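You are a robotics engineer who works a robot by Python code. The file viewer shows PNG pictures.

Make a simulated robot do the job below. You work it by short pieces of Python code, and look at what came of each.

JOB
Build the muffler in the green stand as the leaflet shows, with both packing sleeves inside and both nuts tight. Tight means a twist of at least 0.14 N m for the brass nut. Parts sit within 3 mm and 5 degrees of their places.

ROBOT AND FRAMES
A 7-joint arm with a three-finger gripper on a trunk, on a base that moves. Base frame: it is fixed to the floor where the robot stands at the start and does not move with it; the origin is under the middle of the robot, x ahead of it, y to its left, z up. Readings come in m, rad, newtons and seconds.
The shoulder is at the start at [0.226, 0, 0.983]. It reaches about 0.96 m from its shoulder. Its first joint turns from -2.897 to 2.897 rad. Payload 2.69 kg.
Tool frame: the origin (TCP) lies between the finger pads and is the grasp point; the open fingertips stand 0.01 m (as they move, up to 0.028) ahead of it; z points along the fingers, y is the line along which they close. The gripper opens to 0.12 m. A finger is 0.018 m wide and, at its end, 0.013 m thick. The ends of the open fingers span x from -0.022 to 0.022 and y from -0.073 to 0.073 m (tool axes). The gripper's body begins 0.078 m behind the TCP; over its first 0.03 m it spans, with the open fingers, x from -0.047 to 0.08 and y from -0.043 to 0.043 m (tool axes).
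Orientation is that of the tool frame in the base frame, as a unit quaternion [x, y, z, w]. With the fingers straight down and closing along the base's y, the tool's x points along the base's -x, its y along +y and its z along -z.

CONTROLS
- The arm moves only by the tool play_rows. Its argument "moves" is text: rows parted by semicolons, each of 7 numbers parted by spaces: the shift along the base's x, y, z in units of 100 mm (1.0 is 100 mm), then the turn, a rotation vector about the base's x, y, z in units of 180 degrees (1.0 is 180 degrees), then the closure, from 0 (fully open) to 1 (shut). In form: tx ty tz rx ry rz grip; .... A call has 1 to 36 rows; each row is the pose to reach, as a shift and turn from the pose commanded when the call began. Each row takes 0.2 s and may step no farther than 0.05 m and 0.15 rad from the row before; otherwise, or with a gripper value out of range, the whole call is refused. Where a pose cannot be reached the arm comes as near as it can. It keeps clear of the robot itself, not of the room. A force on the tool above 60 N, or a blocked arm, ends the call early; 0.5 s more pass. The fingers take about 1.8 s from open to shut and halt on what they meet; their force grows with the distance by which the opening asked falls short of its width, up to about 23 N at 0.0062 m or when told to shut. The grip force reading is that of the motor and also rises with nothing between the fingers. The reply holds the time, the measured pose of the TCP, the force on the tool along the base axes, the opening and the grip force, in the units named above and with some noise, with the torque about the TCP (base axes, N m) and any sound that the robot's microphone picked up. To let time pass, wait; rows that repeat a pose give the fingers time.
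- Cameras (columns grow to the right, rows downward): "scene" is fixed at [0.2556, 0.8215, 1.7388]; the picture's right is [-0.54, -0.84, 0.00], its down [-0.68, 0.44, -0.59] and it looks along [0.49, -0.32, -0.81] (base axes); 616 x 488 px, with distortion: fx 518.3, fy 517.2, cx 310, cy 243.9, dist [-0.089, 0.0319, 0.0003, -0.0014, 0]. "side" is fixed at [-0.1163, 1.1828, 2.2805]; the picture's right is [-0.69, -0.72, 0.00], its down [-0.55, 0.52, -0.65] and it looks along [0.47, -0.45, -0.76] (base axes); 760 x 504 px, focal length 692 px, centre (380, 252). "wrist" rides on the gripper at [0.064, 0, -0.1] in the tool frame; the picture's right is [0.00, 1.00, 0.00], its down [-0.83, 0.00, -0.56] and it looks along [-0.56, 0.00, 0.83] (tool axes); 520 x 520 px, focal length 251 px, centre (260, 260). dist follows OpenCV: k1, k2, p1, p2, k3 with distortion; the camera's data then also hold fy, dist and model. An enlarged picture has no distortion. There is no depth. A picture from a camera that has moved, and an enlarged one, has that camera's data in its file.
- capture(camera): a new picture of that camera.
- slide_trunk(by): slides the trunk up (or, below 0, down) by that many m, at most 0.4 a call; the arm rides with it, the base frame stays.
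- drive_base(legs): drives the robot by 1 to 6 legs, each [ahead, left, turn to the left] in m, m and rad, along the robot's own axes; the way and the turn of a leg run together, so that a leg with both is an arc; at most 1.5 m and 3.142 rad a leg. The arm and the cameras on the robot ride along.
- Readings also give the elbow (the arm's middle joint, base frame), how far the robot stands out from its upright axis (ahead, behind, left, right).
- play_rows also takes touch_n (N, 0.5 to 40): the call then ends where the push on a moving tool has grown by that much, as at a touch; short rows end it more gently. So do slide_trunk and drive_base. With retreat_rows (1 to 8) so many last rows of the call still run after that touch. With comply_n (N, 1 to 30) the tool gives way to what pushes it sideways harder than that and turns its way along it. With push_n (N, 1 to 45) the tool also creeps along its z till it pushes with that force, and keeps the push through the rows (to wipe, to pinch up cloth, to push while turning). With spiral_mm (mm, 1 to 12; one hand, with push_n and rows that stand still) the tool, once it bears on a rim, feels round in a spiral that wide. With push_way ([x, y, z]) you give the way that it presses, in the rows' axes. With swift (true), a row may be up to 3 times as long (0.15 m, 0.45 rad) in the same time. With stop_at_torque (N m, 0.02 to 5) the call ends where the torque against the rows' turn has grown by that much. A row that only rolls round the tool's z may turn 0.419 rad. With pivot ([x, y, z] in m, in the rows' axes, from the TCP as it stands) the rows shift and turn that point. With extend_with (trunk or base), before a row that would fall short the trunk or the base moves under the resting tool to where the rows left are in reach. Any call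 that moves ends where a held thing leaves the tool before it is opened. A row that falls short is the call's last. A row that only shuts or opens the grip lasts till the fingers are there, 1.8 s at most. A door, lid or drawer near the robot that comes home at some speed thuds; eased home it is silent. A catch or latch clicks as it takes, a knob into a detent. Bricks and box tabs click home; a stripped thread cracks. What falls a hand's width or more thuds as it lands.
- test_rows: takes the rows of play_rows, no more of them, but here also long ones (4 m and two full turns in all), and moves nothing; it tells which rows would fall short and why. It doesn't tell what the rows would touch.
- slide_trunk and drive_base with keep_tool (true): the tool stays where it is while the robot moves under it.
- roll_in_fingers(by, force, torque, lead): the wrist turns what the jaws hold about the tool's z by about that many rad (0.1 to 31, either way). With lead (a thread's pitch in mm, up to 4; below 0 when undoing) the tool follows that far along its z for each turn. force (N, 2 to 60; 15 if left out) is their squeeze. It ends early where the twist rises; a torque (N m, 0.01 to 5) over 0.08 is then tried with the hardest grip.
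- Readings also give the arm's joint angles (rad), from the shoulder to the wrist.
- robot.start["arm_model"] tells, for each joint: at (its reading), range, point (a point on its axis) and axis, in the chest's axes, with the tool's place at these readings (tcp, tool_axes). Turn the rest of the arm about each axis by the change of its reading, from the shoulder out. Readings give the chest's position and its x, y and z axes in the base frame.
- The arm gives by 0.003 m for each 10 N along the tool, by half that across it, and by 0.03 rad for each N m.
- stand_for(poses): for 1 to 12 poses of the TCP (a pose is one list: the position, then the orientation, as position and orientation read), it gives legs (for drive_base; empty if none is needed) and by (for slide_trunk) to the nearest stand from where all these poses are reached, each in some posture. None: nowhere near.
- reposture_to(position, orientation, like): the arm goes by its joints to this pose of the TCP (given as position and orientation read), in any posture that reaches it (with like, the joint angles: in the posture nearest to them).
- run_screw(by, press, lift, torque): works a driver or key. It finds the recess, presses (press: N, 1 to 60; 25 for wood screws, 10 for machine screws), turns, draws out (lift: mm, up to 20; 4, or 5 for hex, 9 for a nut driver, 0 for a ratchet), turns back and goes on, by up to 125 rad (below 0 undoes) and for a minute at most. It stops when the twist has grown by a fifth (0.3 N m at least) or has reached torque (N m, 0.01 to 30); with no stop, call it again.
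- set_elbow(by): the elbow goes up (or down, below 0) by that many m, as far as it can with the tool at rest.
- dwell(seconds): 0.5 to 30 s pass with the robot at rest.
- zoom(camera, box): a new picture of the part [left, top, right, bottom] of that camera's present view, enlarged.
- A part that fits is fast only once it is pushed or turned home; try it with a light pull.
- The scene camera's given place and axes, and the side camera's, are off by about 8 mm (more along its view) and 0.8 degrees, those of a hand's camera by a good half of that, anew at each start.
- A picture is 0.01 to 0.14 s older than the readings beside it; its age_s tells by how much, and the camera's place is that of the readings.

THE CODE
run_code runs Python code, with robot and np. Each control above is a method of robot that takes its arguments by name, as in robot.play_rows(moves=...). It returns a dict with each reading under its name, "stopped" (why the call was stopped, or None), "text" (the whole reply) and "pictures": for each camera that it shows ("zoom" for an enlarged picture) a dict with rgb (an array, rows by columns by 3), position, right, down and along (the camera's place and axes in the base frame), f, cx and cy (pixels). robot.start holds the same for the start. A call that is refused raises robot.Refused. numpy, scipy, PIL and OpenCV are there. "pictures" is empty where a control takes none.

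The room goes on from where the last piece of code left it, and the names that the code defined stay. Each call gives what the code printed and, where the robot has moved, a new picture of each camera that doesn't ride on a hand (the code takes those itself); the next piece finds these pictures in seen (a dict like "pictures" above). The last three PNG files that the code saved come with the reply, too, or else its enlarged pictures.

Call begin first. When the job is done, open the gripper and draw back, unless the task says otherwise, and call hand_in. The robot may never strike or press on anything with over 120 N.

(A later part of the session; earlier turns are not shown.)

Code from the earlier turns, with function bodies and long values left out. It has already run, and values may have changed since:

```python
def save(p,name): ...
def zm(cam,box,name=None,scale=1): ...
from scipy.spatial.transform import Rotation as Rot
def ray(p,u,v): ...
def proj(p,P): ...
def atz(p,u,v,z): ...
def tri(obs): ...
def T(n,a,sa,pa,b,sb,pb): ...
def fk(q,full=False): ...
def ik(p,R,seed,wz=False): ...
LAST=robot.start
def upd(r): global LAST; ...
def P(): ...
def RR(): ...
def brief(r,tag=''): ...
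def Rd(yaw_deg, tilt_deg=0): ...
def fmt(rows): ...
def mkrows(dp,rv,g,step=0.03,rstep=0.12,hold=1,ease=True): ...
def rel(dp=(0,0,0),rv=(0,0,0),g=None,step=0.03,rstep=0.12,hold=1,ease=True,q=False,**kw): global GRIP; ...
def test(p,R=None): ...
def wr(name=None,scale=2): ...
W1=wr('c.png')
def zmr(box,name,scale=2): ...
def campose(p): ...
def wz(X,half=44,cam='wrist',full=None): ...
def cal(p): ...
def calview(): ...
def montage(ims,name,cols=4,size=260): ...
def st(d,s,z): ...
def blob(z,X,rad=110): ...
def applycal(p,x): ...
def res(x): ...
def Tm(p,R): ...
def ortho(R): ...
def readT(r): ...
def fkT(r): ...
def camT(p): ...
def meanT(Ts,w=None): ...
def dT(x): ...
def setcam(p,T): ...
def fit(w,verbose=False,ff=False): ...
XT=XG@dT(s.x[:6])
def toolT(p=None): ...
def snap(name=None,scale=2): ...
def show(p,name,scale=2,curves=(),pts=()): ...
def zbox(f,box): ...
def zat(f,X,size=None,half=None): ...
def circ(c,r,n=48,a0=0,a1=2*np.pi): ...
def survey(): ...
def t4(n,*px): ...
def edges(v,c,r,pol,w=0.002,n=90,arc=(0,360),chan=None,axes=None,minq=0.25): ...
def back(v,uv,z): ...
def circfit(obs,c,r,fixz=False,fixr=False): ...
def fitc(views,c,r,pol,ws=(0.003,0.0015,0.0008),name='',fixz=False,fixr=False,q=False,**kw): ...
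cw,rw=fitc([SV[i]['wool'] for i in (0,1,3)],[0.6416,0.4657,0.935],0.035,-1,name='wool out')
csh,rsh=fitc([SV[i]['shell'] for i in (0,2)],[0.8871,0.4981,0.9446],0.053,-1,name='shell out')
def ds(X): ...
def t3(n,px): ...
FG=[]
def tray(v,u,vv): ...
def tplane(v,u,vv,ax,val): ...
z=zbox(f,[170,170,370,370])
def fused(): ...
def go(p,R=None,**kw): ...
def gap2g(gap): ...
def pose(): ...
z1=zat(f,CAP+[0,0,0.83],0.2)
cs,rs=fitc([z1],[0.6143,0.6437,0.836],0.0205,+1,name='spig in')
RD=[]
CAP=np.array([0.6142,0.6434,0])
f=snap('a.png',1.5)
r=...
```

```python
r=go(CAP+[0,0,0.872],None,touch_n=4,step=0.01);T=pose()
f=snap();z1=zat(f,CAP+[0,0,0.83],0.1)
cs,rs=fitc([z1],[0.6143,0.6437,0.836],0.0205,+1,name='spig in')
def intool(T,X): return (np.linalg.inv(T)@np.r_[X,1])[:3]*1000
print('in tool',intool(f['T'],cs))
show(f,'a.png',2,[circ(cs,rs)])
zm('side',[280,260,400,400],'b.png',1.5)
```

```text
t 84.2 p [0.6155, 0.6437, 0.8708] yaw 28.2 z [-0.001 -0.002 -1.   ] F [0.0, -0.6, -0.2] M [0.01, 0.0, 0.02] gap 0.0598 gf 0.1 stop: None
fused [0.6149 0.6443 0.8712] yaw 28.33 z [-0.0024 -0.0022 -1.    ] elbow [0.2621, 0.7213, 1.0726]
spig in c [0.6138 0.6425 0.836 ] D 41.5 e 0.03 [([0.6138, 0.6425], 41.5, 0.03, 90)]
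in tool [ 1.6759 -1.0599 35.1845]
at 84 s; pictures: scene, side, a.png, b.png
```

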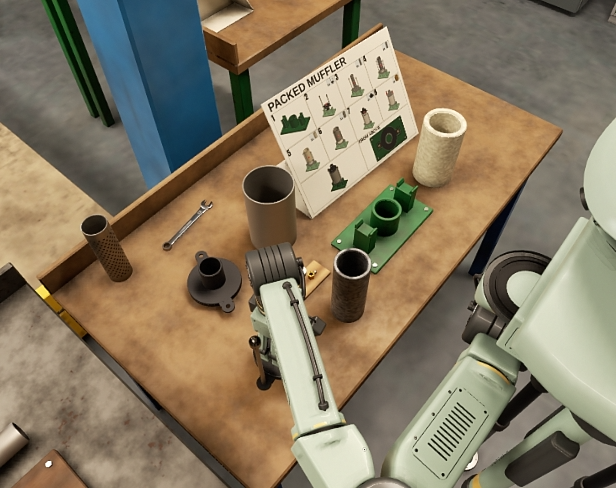

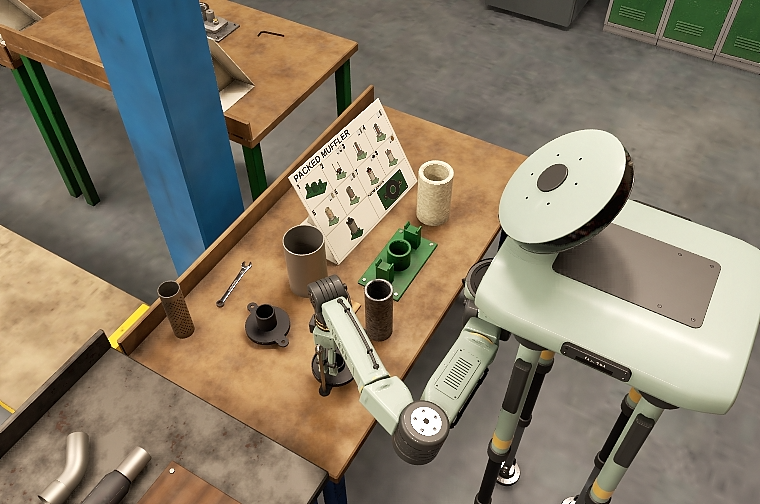

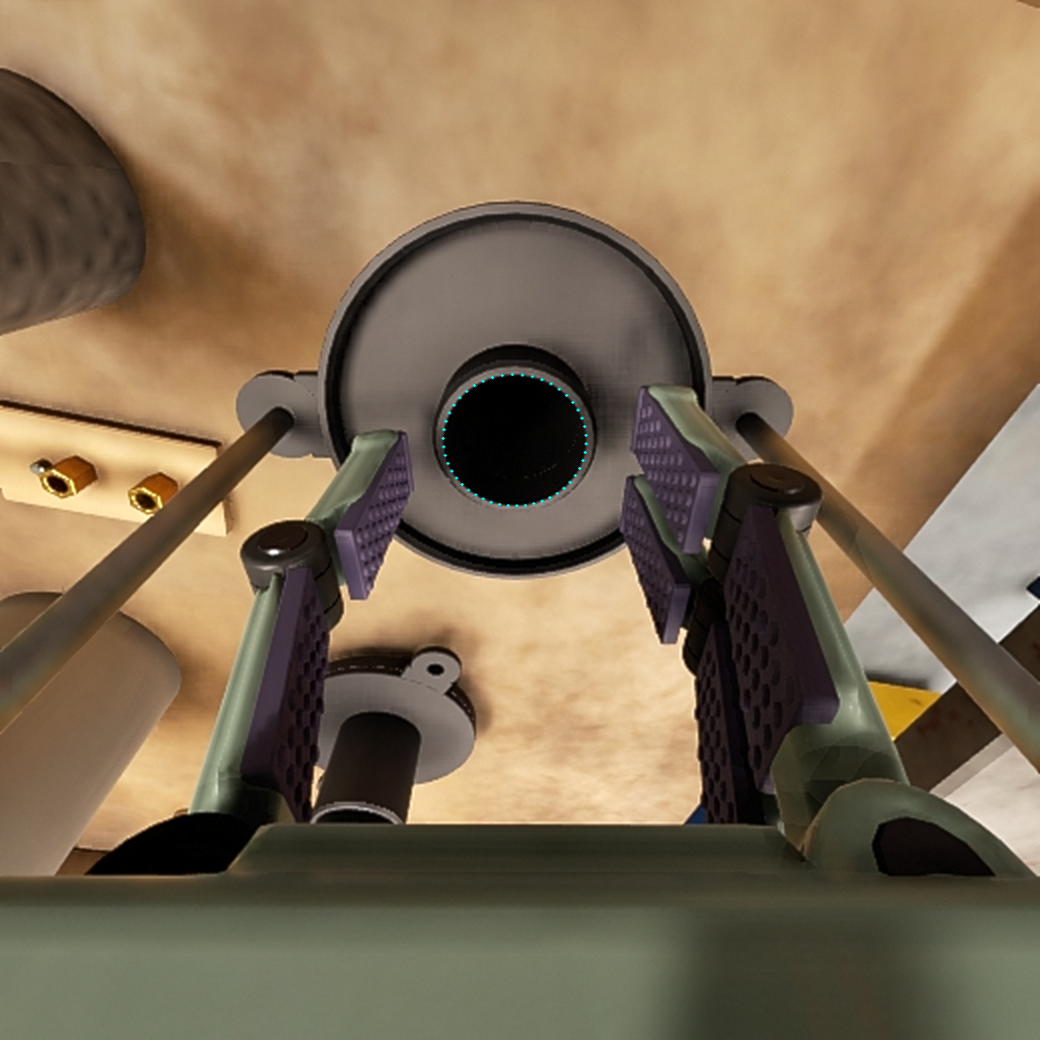

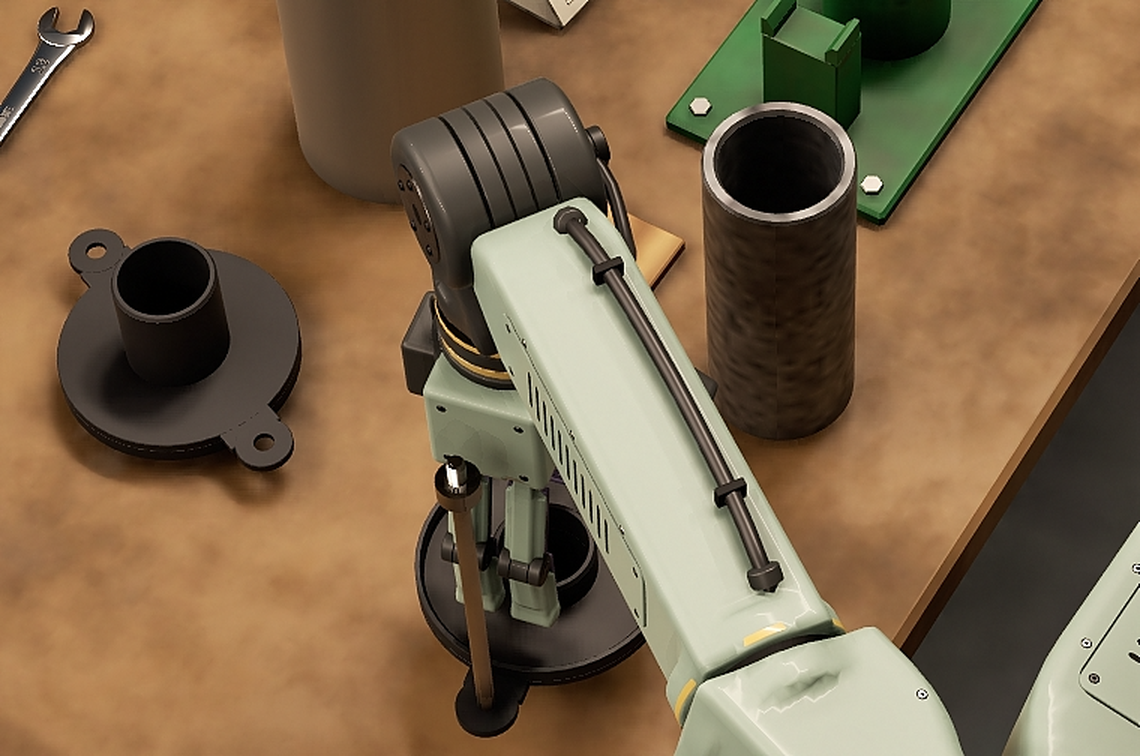

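```python
NEAR=[z1]
Rm=f['T'][:3,:3]
r=rel(Rm@np.array([0.002,-0.001,0])+[0,0,-0.012],step=0.005,touch_n=3)
f=snap();z1=zat(f,CAP+[0,0,0.83],0.1);NEAR.append(z1)
cs,rs=fitc([z1],[0.6143,0.6437,0.836],0.0205,+1,name='spig in');print('in tool',intool(f['T'],cs))
r=rel((0,0,-0.02),step=0.002,touch_n=3,ease=False);print(r['text']);T=pose()
f=snap();z1=zat(f,CAP+[0,0,0.83],0.1);NEAR.append(z1)
cs,rs=fitc([z1],[0.6143,0.6437,0.836],0.0205,+1,name='spig in');print('in tool',intool(f['T'],cs))
show(z1,'a.png',2,[circ(cs,rs)])
```

```text
t 85.5 p [0.6144, 0.6421, 0.8584] yaw 28.2 z [-0.001 -0.002 -1.   ] F [-0.8, 0.1, -0.2] M [-0.01, 0.01, 0.0] gap 0.0598 gf 0.0 stop: None
spig in c [0.6136 0.642  0.836 ] D 41.3 e 0.03 [([0.6136, 0.642], 41.3, 0.03, 90)]
in tool [ 0.0879  0.3663 22.7722]
 t 87.8 p [0.6133, 0.643, 0.8471] yaw 28.2 z [-0.001 -0.002 -1.   ] F [-0.2, 0.1, 0.7] M [0.05, -0.02, -0.02] gap 0.0598 gf 0.0 stop: stopped in row 8: the force on the tool changed by as much as was asked; the commanded pose now lies on the row's line, as far along as the tool got
t: 87.8
position: [0.6133, 0.643, 0.8471]
orientation: [-0.244, 0.97, -0.001, -0.001]
force: [-0.2, 0.1, 0.7]
moment: [0.05, -0.02, -0.02]
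finger_gap: 0.0598
grip_force: 0.0
joint angles: [-1.698, 1.651, 1.456, 2.283, -1.709, -1.607, -0.803]
elbow: [0.2599, 0.7201, 1.0644]
joints allow a turn about the tool's z of: [3.665, -2.269]
trunk travel left (down, up): [-0.61, 0.004]
robot x, y, heading: [0.1578, 0.3149, 0.28]
stands out: [0.584, 0.306, 0.429, 0.306]
chest position: [0.2757, 0.3491, 1.0322]
chest axes: [[0.9604, 0.2785, 0.0001], [-0.2785, 0.9604, 0.0], [-0.0001, 0.0, 1.0]]
stopped in row 8: the force on the tool changed by as much as was asked; the commanded pose now lies on the row's line, as far along as the tool got
fused [0.6136 0.6431 0.8468] yaw 28.28 z [-0.0018 -0.0014 -1.    ] elbow [0.2599, 0.7201, 1.0644]
spig in c [0.6139 0.6426 0.836 ] D 41.4 e 0.05 [([0.6139, 0.6426], 41.4, 0.05, 90)]
in tool [-0.093  -0.6843 10.7798]
at 88 s; pictures: scene, side, a.png
```

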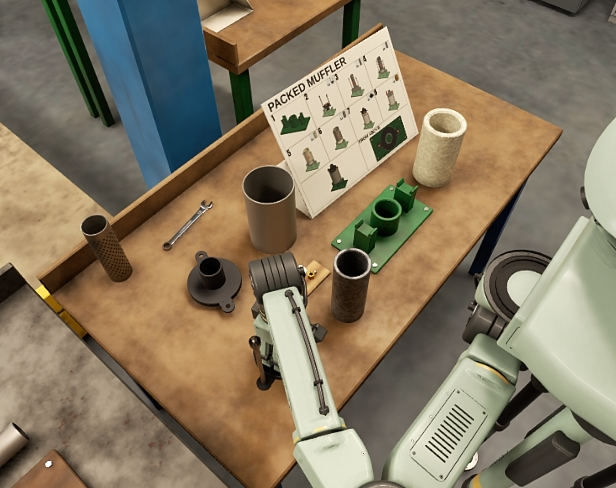

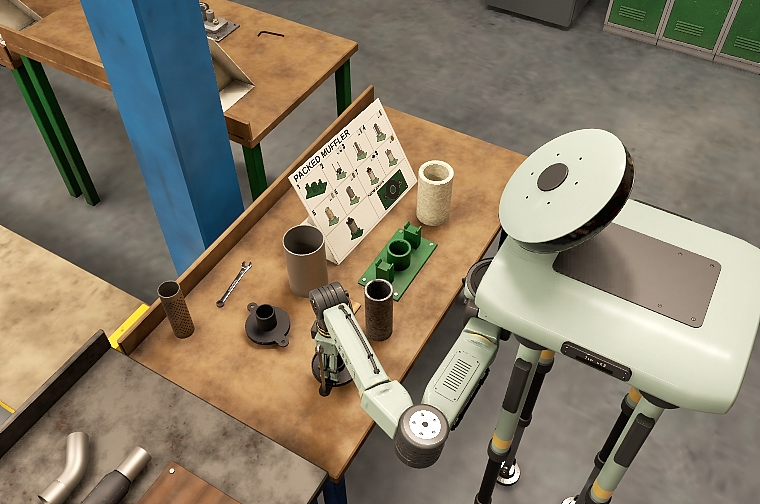

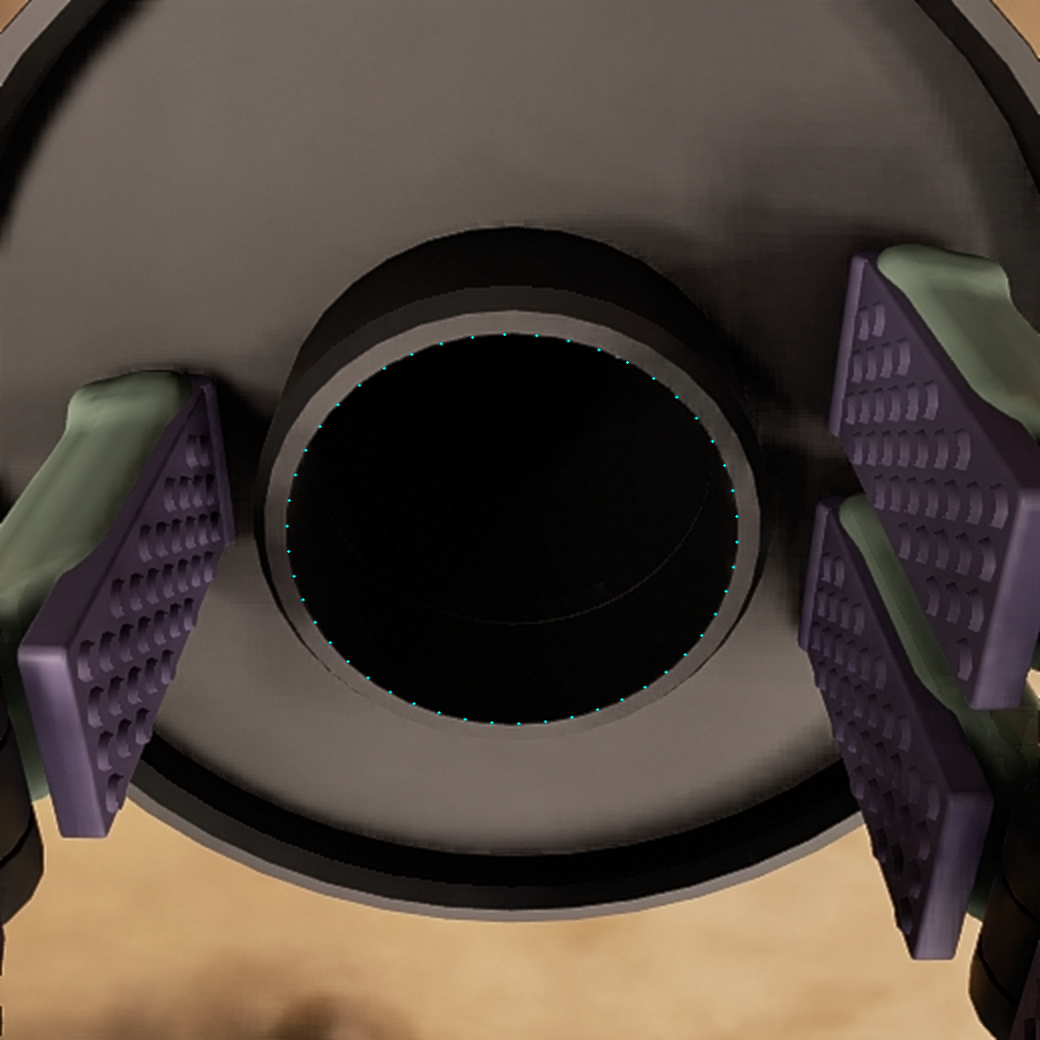

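```python
def force(t=1.0):
    r=upd(robot.dwell(seconds=t));print('mean F',r['force'],'M',r['moment'],'gap',r['finger_gap'],'gf',r['grip_force']);return np.array(r['force']),np.array(r['moment'])
rel((0,0,0.002),q=True)
rel(g=0.57,q=True)
r=rel(g=1.0,hold=3)
force()
r=rel((0,0,0.02),step=0.004);print(r['text'].splitlines()[-1])
force();pose()
f=snap();z1=zat(f,f['T'][:3,3]+[0,0,-0.02],0.19)
zs=f['T'][2,3]-0.0115
cs,rs=fitc([z1],[0.6139,0.6428,zs],0.0205,+1,name='spig in');print('in tool',intool(f['T'],cs))
show(f,'a.png',2,[circ(cs,rs)])
```

```text
t 90.4 p [0.6125, 0.6441, 0.8491] yaw 28.2 z [-0.003 -0.003 -1.   ] F [1.1, -1.1, -0.7] M [0.06, 0.03, -0.04] gap 0.047 gf 22.7 stop: None
mean F [0.2, -1.2, -0.3] M [0.02, 0.05, 0.0] gap 0.047 gf 23.1
 t 93.3 p [0.6131, 0.6427, 0.8679] yaw 28.1 z [-0.001 -0.002 -1.   ] F [-0.5, 0.4, -8.5] M [-0.02, -0.03, -0.02] gap 0.047 gf 22.5 stop: None
chest axes: [[0.9604, 0.2785, -0.0004], [-0.2785, 0.9604, -0.0002], [0.0004, 0.0003, 1.0]]
mean F [-0.7, 0.4, -7.4] M [-0.03, 0.01, 0.02] gap 0.047 gf 22.7
fused [0.6135 0.6425 0.8678] yaw 28.24 z [-0.0014 -0.003  -1.    ] elbow [0.2588, 0.7194, 1.0735]
spig in c [0.6133 0.6433 0.8563] D 40.8 e 0.08 [([0.6133, 0.6433], 40.8, 0.08, 77)]
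in tool [-0.2268  0.8276 11.4978]
at 94 s; pictures: scene, side, a.png
```

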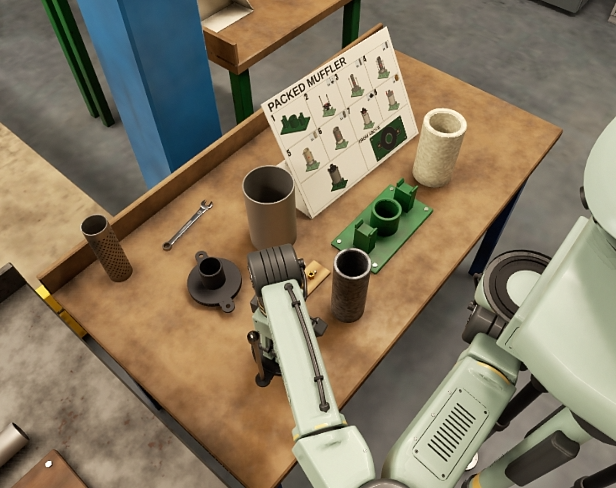

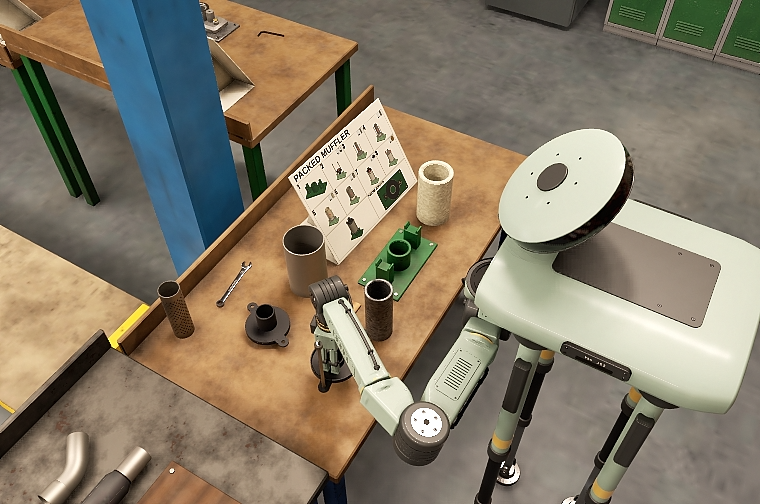

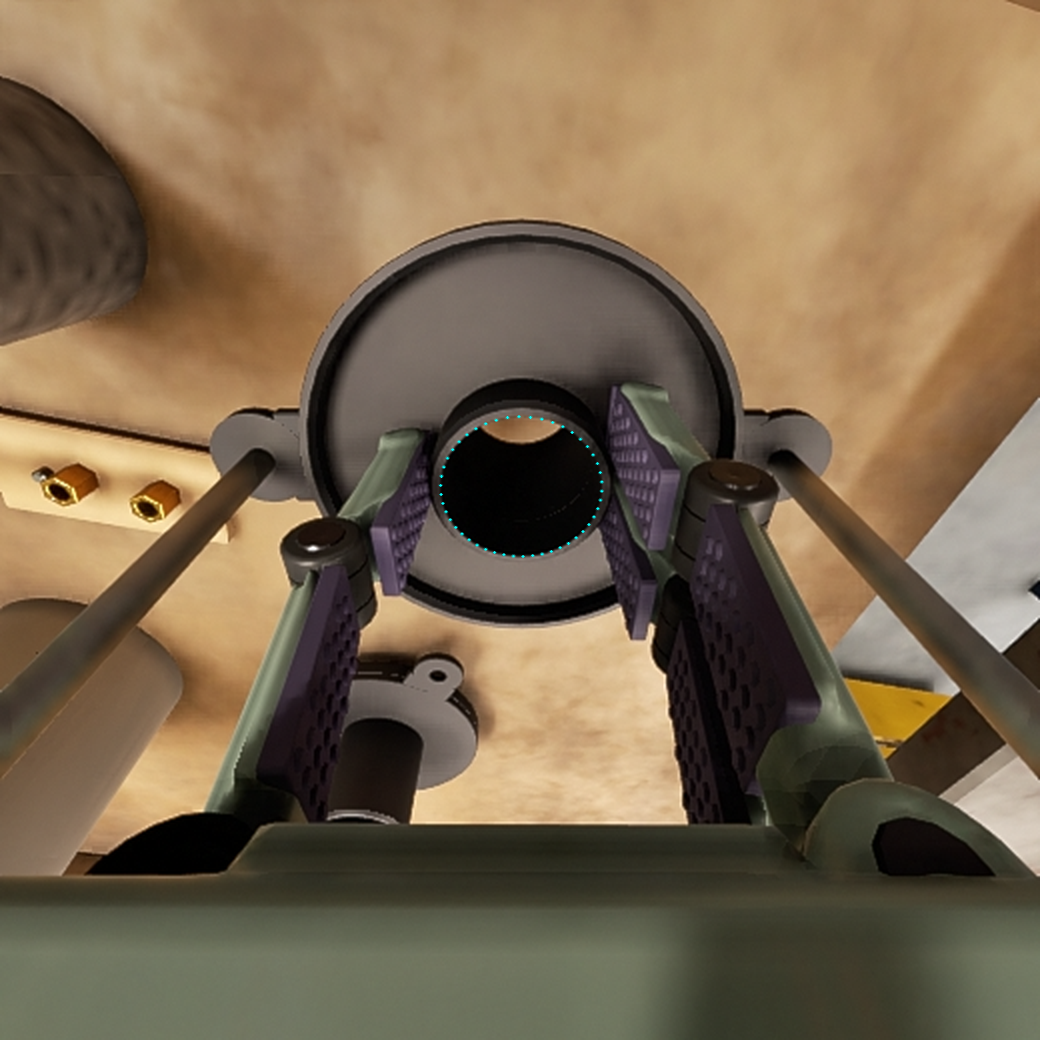

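```python
r=go([0.6135,0.6425,0.953],None,step=0.012)
r=upd(robot.set_elbow(by=0.1));brief(r);print(r['elbow'],r['joint angles'])
print('wool',ds(cw),'shell',ds(csh),'cap',ds(P()))
r=go(st(0.045,0.404,0.953),Rd(16.05),step=0.012,rstep=0.04);pose()
f=snap('a.png',1.5)
```

```text
t 96.7 p [0.6125, 0.6442, 0.9537] yaw 28.1 z [-0.001 -0.004 -1.   ] F [0.1, -0.4, -8.5] M [0.02, 0.0, -0.03] gap 0.047 gf 22.6 stop: None
 t 97.5 p [0.6125, 0.6445, 0.9533] yaw 28.4 z [-0.003 -0.003 -1.   ] F [-0.3, 0.2, -8.5] M [0.01, 0.0, 0.0] gap 0.047 gf 22.5 stop: None
[0.2554, 0.6932, 1.1733] [-1.744, 1.93, 1.283, 2.187, -2.032, -1.587, -0.71]
wool [-0.0683  0.2269  0.9354] shell [0.1765 0.1876 0.9468] cap [-0.0494  0.4049  0.9533]
 t 99.9 p [0.7031, 0.6677, 0.9522] yaw 16.1 z [ 0.002  0.002 -1.   ] F [0.5, 0.1, -7.9] M [0.02, 0.0, 0.02] gap 0.047 gf 22.2 stop: None
fused [0.703  0.6676 0.9514] yaw 16.06 z [ 0.0027  0.0031 -1.    ] elbow [0.3466, 0.7207, 1.1433]
at 100 s; pictures: scene, side, a.png
```

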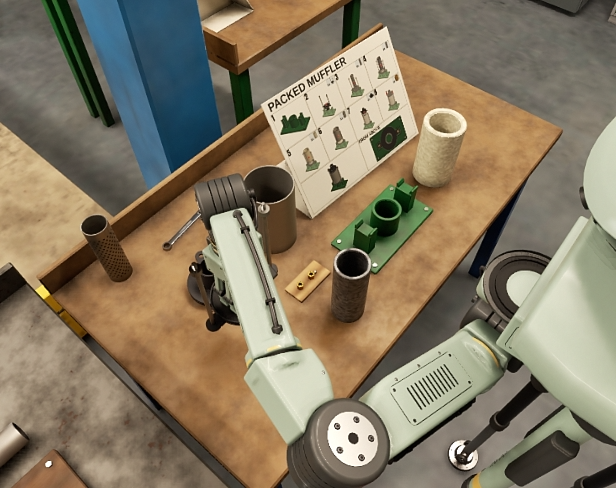

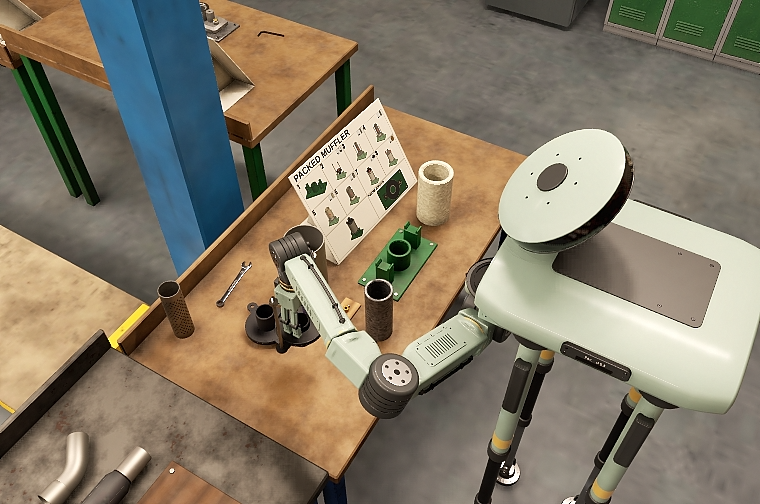

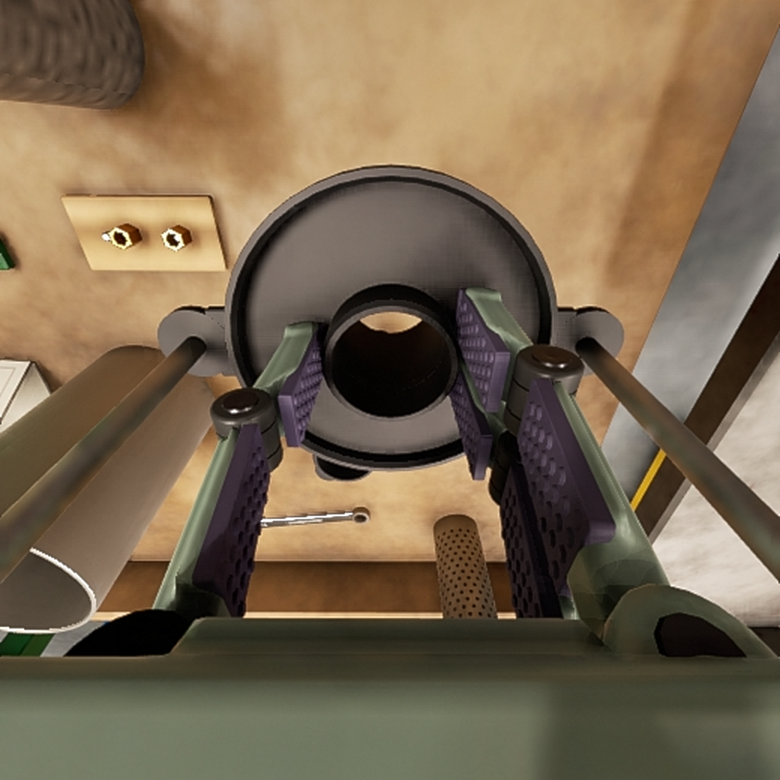

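```python
r=upd(robot.set_elbow(by=0.05));print(r['elbow'],r['joint angles'])
r=go(st(0.045,0.2,0.953),Rd(16.05),step=0.012);pose()
r=upd(robot.set_elbow(by=0.04));print(r['elbow'],r['joint angles'])
f=snap('a.png',1.5)
```

```text
[0.3406, 0.708, 1.1782] [-1.48, 1.97, 1.424, 1.934, -1.991, -1.557, -0.482]
 t 104.8 p [0.7591, 0.4744, 0.9548] yaw 15.7 z [ 0.002  0.    -1.   ] F [0.3, 0.0, -8.3] M [0.0, 0.01, -0.01] gap 0.047 gf 22.3 stop: None
fused [0.7599 0.4739 0.9538] yaw 15.80 z [ 0.0021 -0.0005 -1.    ] elbow [0.4787, 0.6987, 1.1575]
[0.4672, 0.6858, 1.1911] [-1.1, 2.018, 1.384, 2.065, -2.049, -1.511, -0.988]
at 105 s; pictures: scene, side, a.png
```

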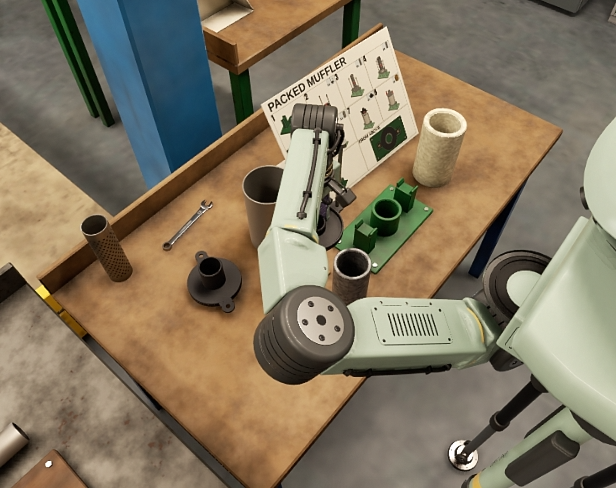

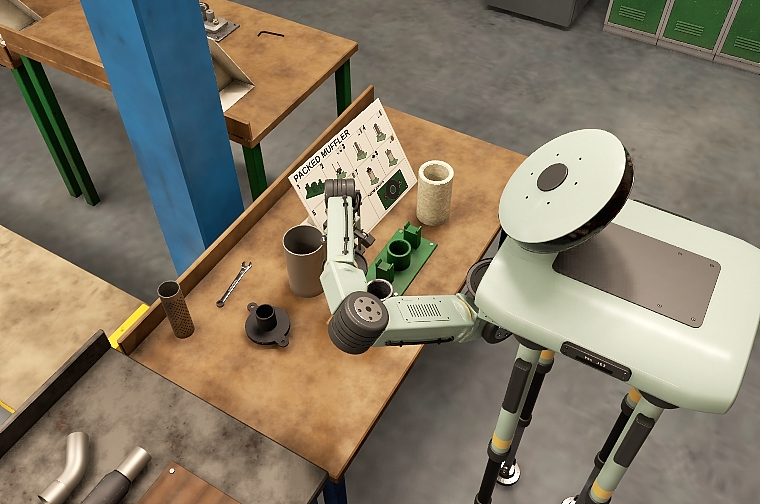

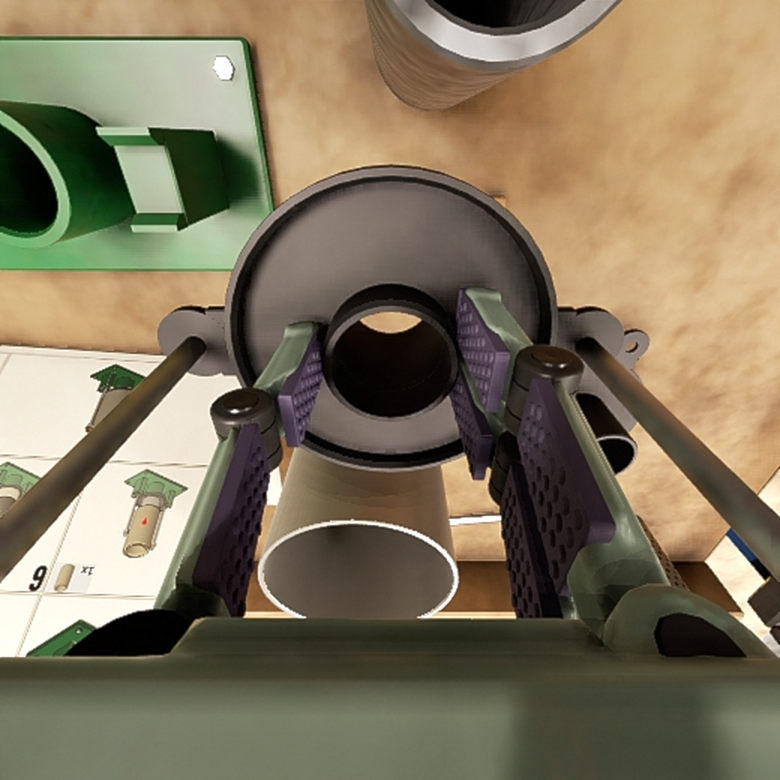

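```python
SC=np.array([0.7721,0.2691,0.7716])
r=go(st(0.045,0.10,0.953),Rd(16.05),step=0.012)
r=upd(robot.set_elbow(by=0.03));print(r['elbow'],r['joint angles'])
r=go(st(0,0,0.953),Rd(16.05),step=0.012);pose()
f=snap();z1=zbox(f,[95,60,425,390]);z2=zbox(f,[205,175,315,285])
def toolview(v):
    # the same picture in a frame that rides with the tool (x,y flipped so that z is up): X=-xt,Y=yt,Z=-zt
    M=np.diag([-1.,1,-1,1]);return setcam(v,M@XT)
tv=toolview(z2);tv1=toolview(z1)
a,ra=fitc([tv],[0,0,-0.0115],0.0205,+1,name='spig top',arc=(-120,120))
b,rb=fitc([tv],[0,0,-0.0895],0.0205,-1,name='pipe bottom',arc=(-25,25),fixr=True)
c,rc=fitc([tv1],[0,0,-0.0225],0.0587,+1,name='rim',arc=(105,255),chan=lambda im:np.log(8+im[...,1]))
show(tv1,'a.png',2,[circ(a,ra),circ(c,rc),circ(a+[0,0.074,-0.018],0.015),circ(a+[0,-0.074,-0.018],0.015)])
show(tv,'b.png',1.5,[circ(a,ra),circ(a+[0,0,-0.077],0.0205)])
```

```text
t 108.2 p [0.788, 0.3763, 0.953] yaw 15.7 z [ 0.002  0.    -1.   ] F [1.1, 0.0, -8.7] M [-0.04, 0.01, 0.01] gap 0.047 gf 22.1 stop: None
[0.5518, 0.6484, 1.1868] [-0.813, 2.002, 1.403, 2.012, -2.028, -1.525, -1.218]
 t 111.8 p [0.7728, 0.2707, 0.9544] yaw 16.2 z [-0.004 -0.003 -1.   ] F [0.5, -0.5, -8.0] M [0.0, -0.01, -0.03] gap 0.047 gf 22.8 stop: None
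fused [0.7727 0.2705 0.9536] yaw 16.20 z [-0.0037 -0.004  -1.    ] elbow [0.6282, 0.6019, 1.1532]
spig top c [ 0.0003  0.0008 -0.0115] D 41.0 e 0.05 [([0.0003, 0.0008], 41.0, 0.05, 89)]
pipe bottom c [ 0.003   0.0007 -0.0895] D 41.0 e 0.03 [([0.003, 0.0007], 41.0, 0.03, 90)]
rim c [ 0.0007  0.0008 -0.0225] D 113.5 e 0.04 [([0.0007, 0.0008], 113.5, 0.04, 90)]
at 112 s; pictures: scene, side, a.png, b.png
```

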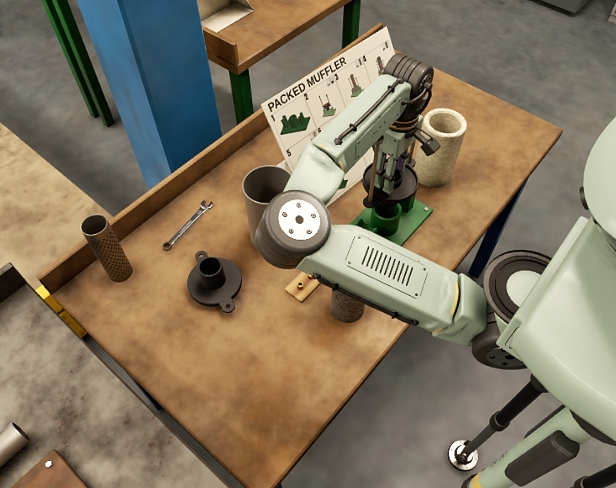

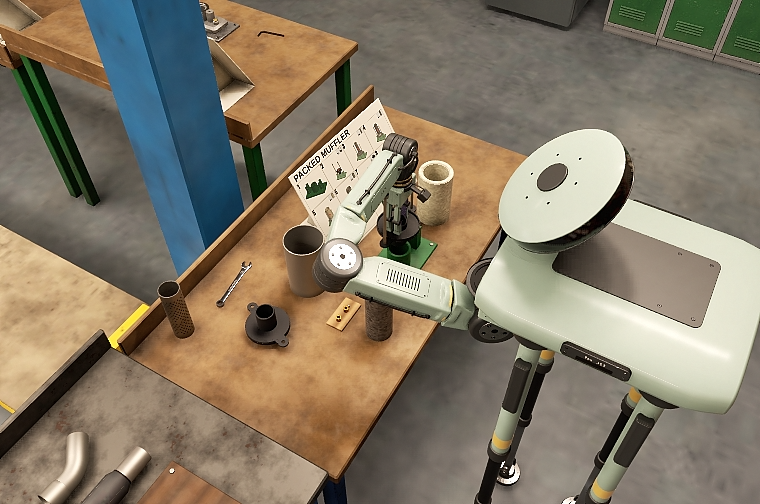

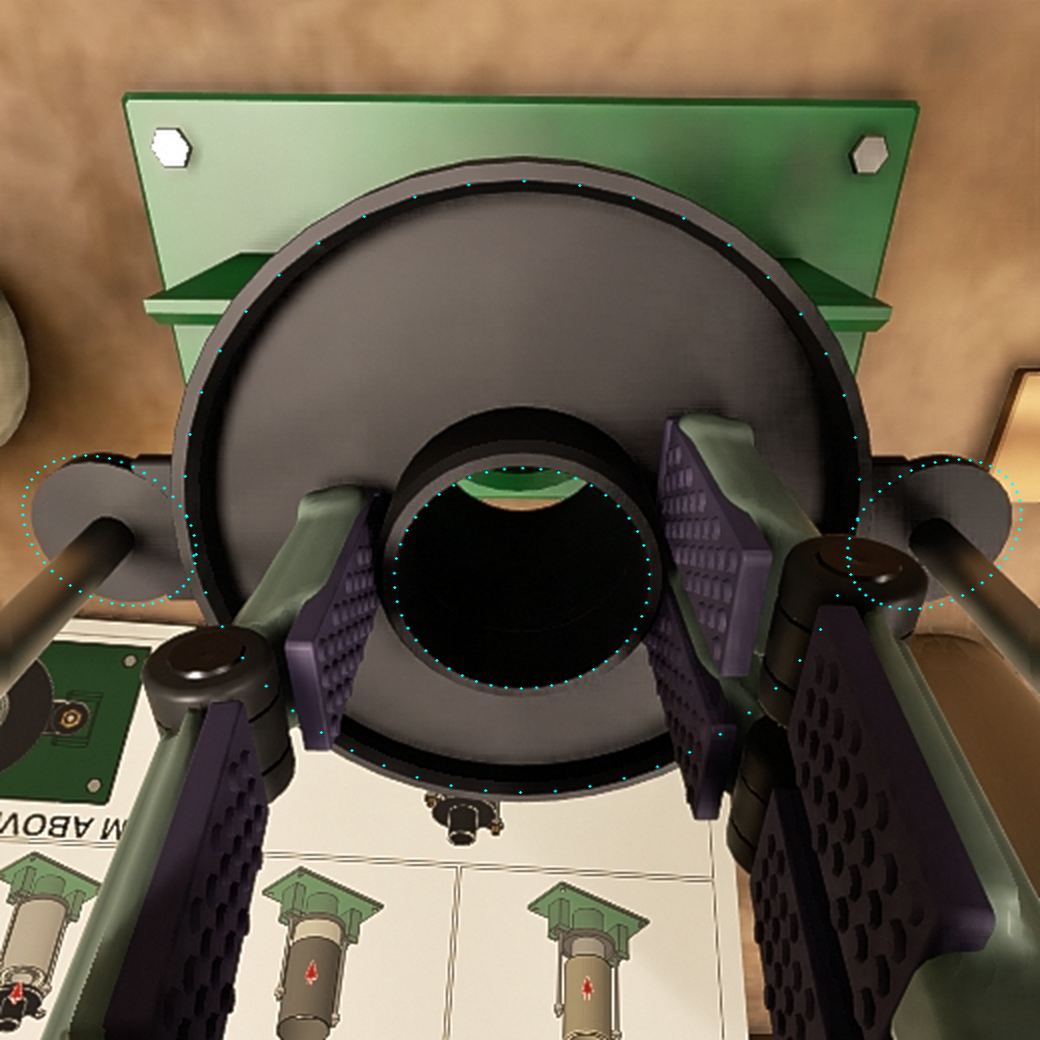

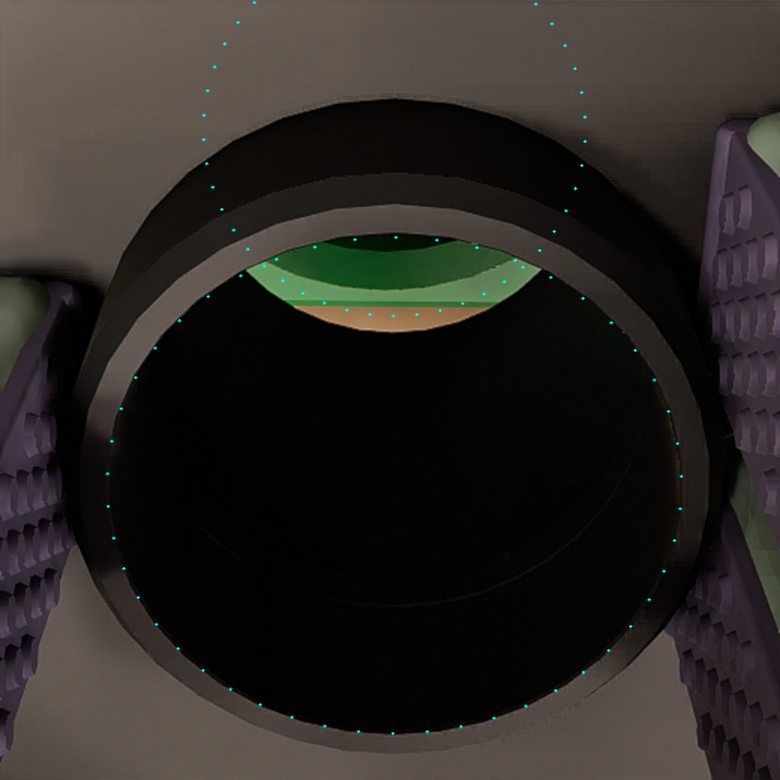

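```python
r=upd(robot.set_elbow(by=0.03));print(r['elbow'])
tgt=st(-0.0004,-0.0008,0.928)
go(tgt,Rd(16.05),step=0.006);T=pose();print(ds(T[:3,3]))
go(tgt,None,step=0.006);T=pose();print(ds(T[:3,3]))
r=rel((0,0,-0.03),step=0.003,touch_n=5,ease=False);T=pose();print(ds(T[:3,3]));force()
f=snap('a.png',1.5)
```

```text
[0.6153, 0.5977, 1.1829]
 t 114.1 p [0.773, 0.2674, 0.9274] yaw 16.3 z [ 0.004  0.003 -1.   ] F [1.1, 0.4, -7.3] M [0.0, -0.01, -0.02] gap 0.047 gf 22.7 stop: None
fused [0.7721 0.2676 0.9271] yaw 16.24 z [ 0.0014  0.0024 -1.    ] elbow [0.6284, 0.6001, 1.159]
[-0.0004 -0.0014  0.9271]
 t 114.6 p [0.7725, 0.2679, 0.9276] yaw 16.3 z [ 0.002  0.002 -1.   ] F [0.3, 0.4, -7.9] M [-0.03, -0.02, -0.02] gap 0.047 gf 22.4 stop: None
fused [0.7717 0.2682 0.9276] yaw 16.27 z [ 0.0017  0.002  -1.    ] elbow [0.6279, 0.6022, 1.1576]
[-0.0006 -0.0007  0.9276]
 t 117.1 p [0.7713, 0.2677, 0.8982] yaw 16.3 z [ 0.002  0.002 -1.   ] F [0.4, -0.2, -7.4] M [0.01, 0.0, 0.0] gap 0.047 gf 22.8 stop: None
fused [0.7717 0.2681 0.8984] yaw 16.24 z [ 0.001   0.0023 -1.    ] elbow [0.6327, 0.6032, 1.1435]
[-0.0006 -0.0008  0.8984]
mean F [0.7, 0.2, -7.4] M [-0.05, 0.0, 0.02] gap 0.047 gf 22.9
at 118 s; pictures: scene, side, a.png
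```

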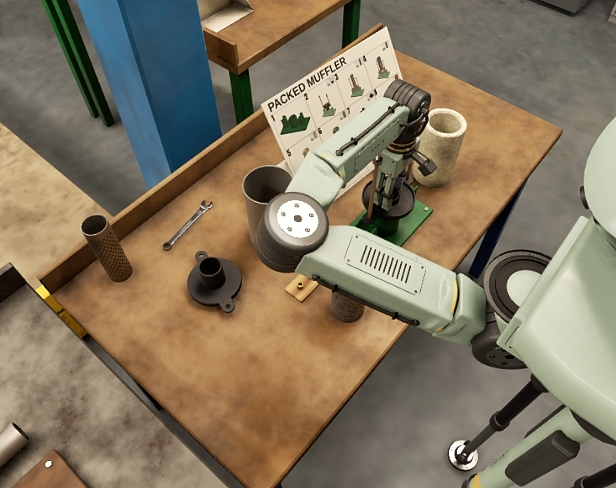

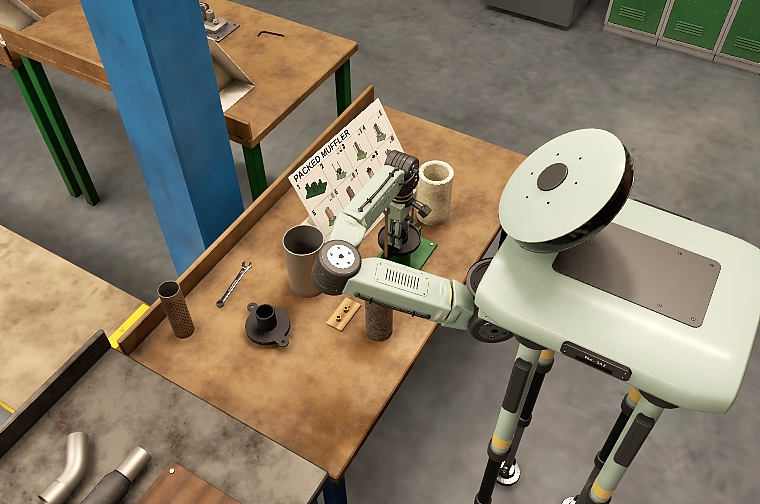

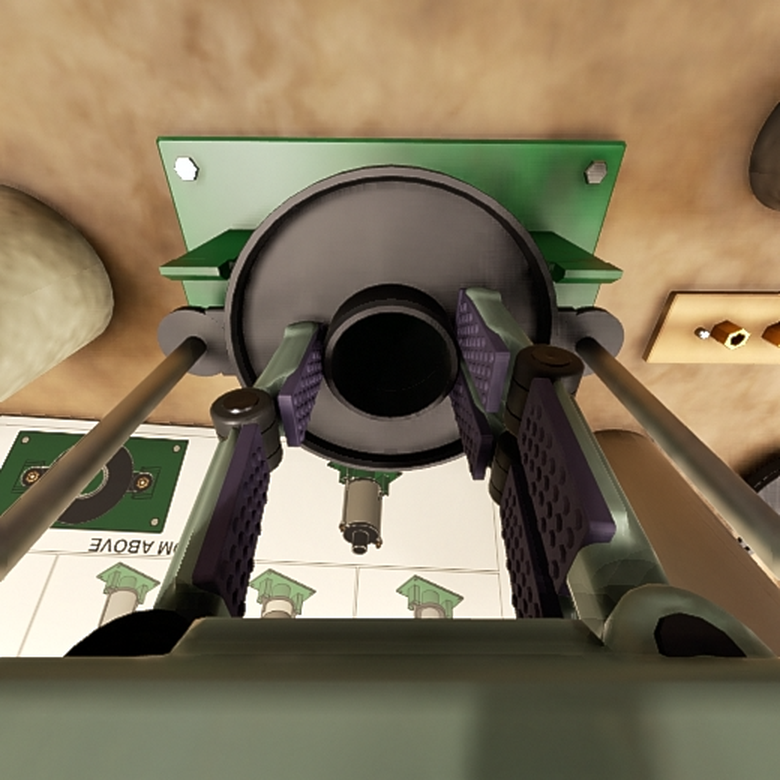

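```python
r=rel((0,0,-0.036),step=0.002,touch_n=7,ease=False);T=pose();print(ds(T[:3,3]));force()
f=snap('a.png',2)
```

```text
t 122.0 p [0.7709, 0.2682, 0.8687] yaw 16.3 z [ 0.002  0.002 -1.   ] F [-0.5, -0.4, -5.0] M [0.08, 0.0, 0.0] gap 0.047 gf 22.2 stop: stopped in row 17: the force on the tool changed by as much as was asked; the commanded pose now lies on the row's line, as far along as the tool got
fused [0.771  0.268  0.8689] yaw 16.24 z [ 0.0008  0.002  -1.    ] elbow [0.6353, 0.6034, 1.1306]
[-0.0013 -0.0007  0.8689]
mean F [0.1, -0.6, -5.8] M [0.11, 0.07, 0.06] gap 0.047 gf 22.2
at 123 s; pictures: scene, side, a.png
```

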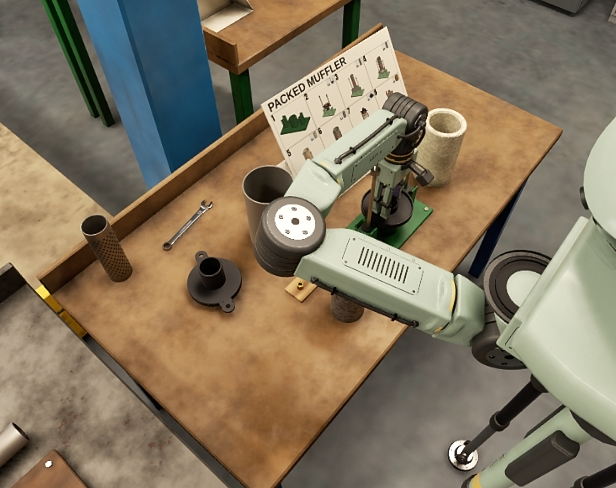

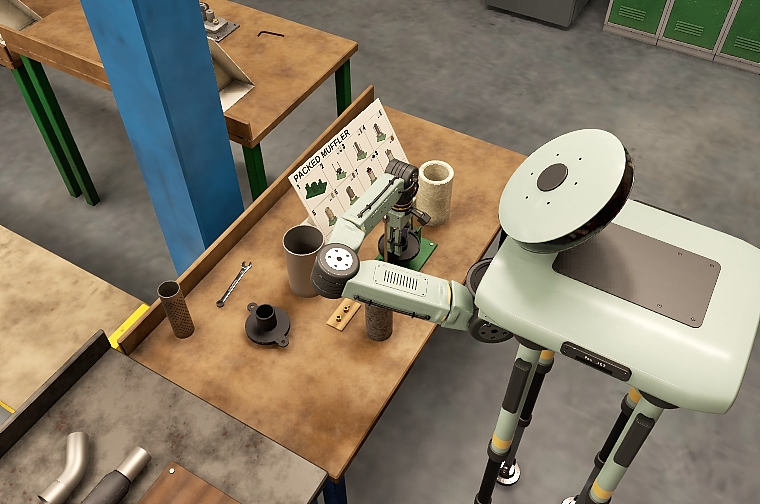

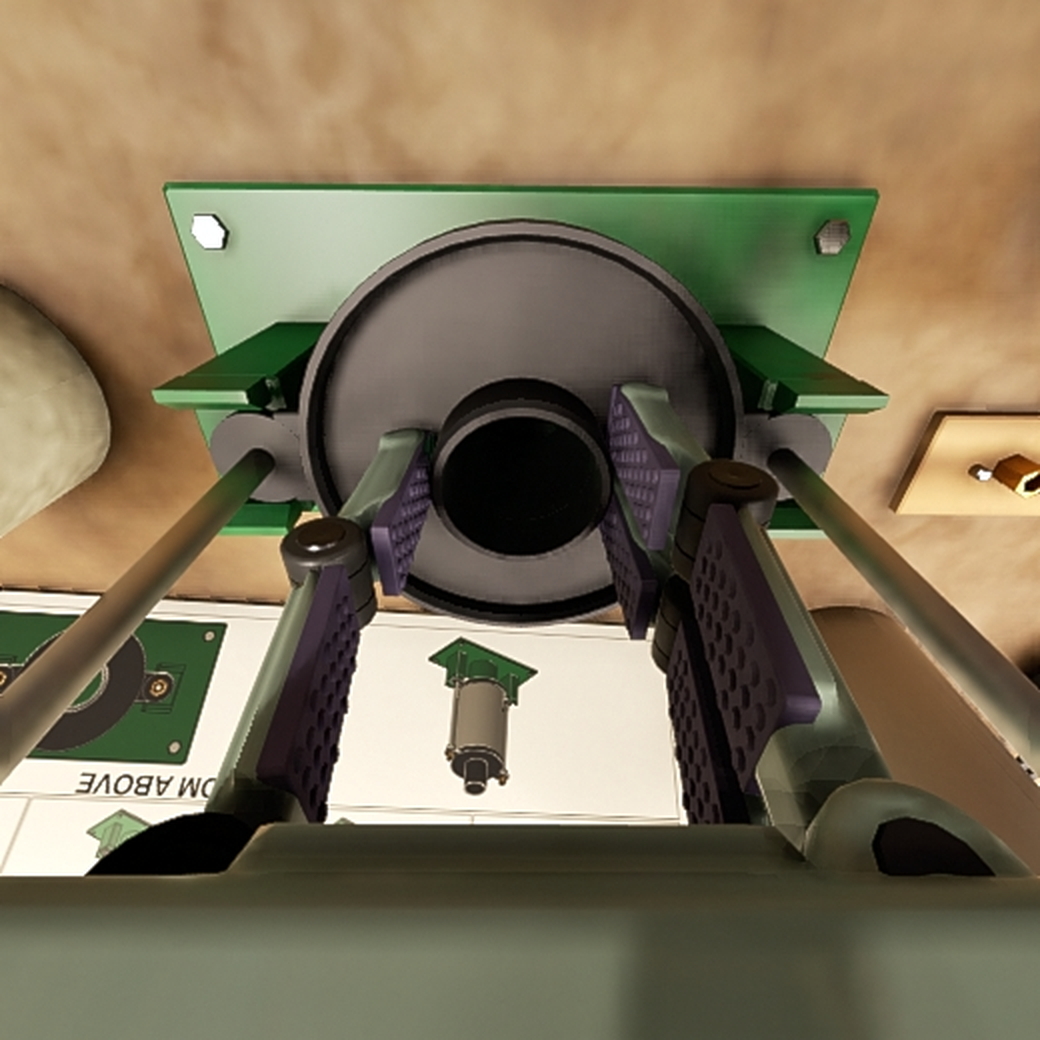

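```python
r=rel((0,0,-0.0015),step=0.001,ease=False);force()
r=rel(g=0.5,hold=3);force(0.5)
r=rel((0,0,0.03),step=0.005,touch_n=4)
f=snap();z1=zat(f,st(0,0,0.85),0.2);show(z1,'a.png')
CAPV=[z1]
r=rel((0,0,0.19),step=0.015);pose()
f=snap();z1=zat(f,st(0,0,0.85),0.22);show(z1,'b.png');CAPV.append(z1)
```

```text
t 123.7 p [0.7709, 0.2681, 0.8687] yaw 16.3 z [ 0.002  0.002 -1.   ] F [0.2, -1.1, -5.8] M [0.13, 0.06, 0.07] gap 0.047 gf 22.5 stop: None
mean F [0.0, -0.3, -4.5] M [0.15, 0.05, 0.03] gap 0.047 gf 22.1
 t 125.9 p [0.7702, 0.2686, 0.8678] yaw 16.3 z [ 0.001  0.004 -1.   ] F [-0.1, 0.0, -0.1] M [-0.01, -0.01, 0.01] gap 0.0596 gf 0.1 stop: None
mean F [0.0, 0.6, 0.4] M [0.01, -0.01, -0.01] gap 0.0596 gf 0.2
 t 128.4 p [0.7711, 0.2678, 0.8986] yaw 16.3 z [ 0.001  0.004 -1.   ] F [-0.5, 0.1, 0.0] M [-0.01, 0.02, 0.01] gap 0.0596 gf 0.0 stop: None
 t 131.7 p [0.7703, 0.269, 1.0883] yaw 16.3 z [ 0.001  0.004 -1.   ] F [0.5, 0.1, 0.9] M [0.0, 0.0, 0.03] gap 0.0596 gf 0.2 stop: None
fused [0.7701 0.2691 1.0884] yaw 16.26 z [ 0.0005  0.0036 -1.    ] elbow [0.6216, 0.5759, 1.2056]
at 132 s; pictures: scene, side, a.png, b.png
```

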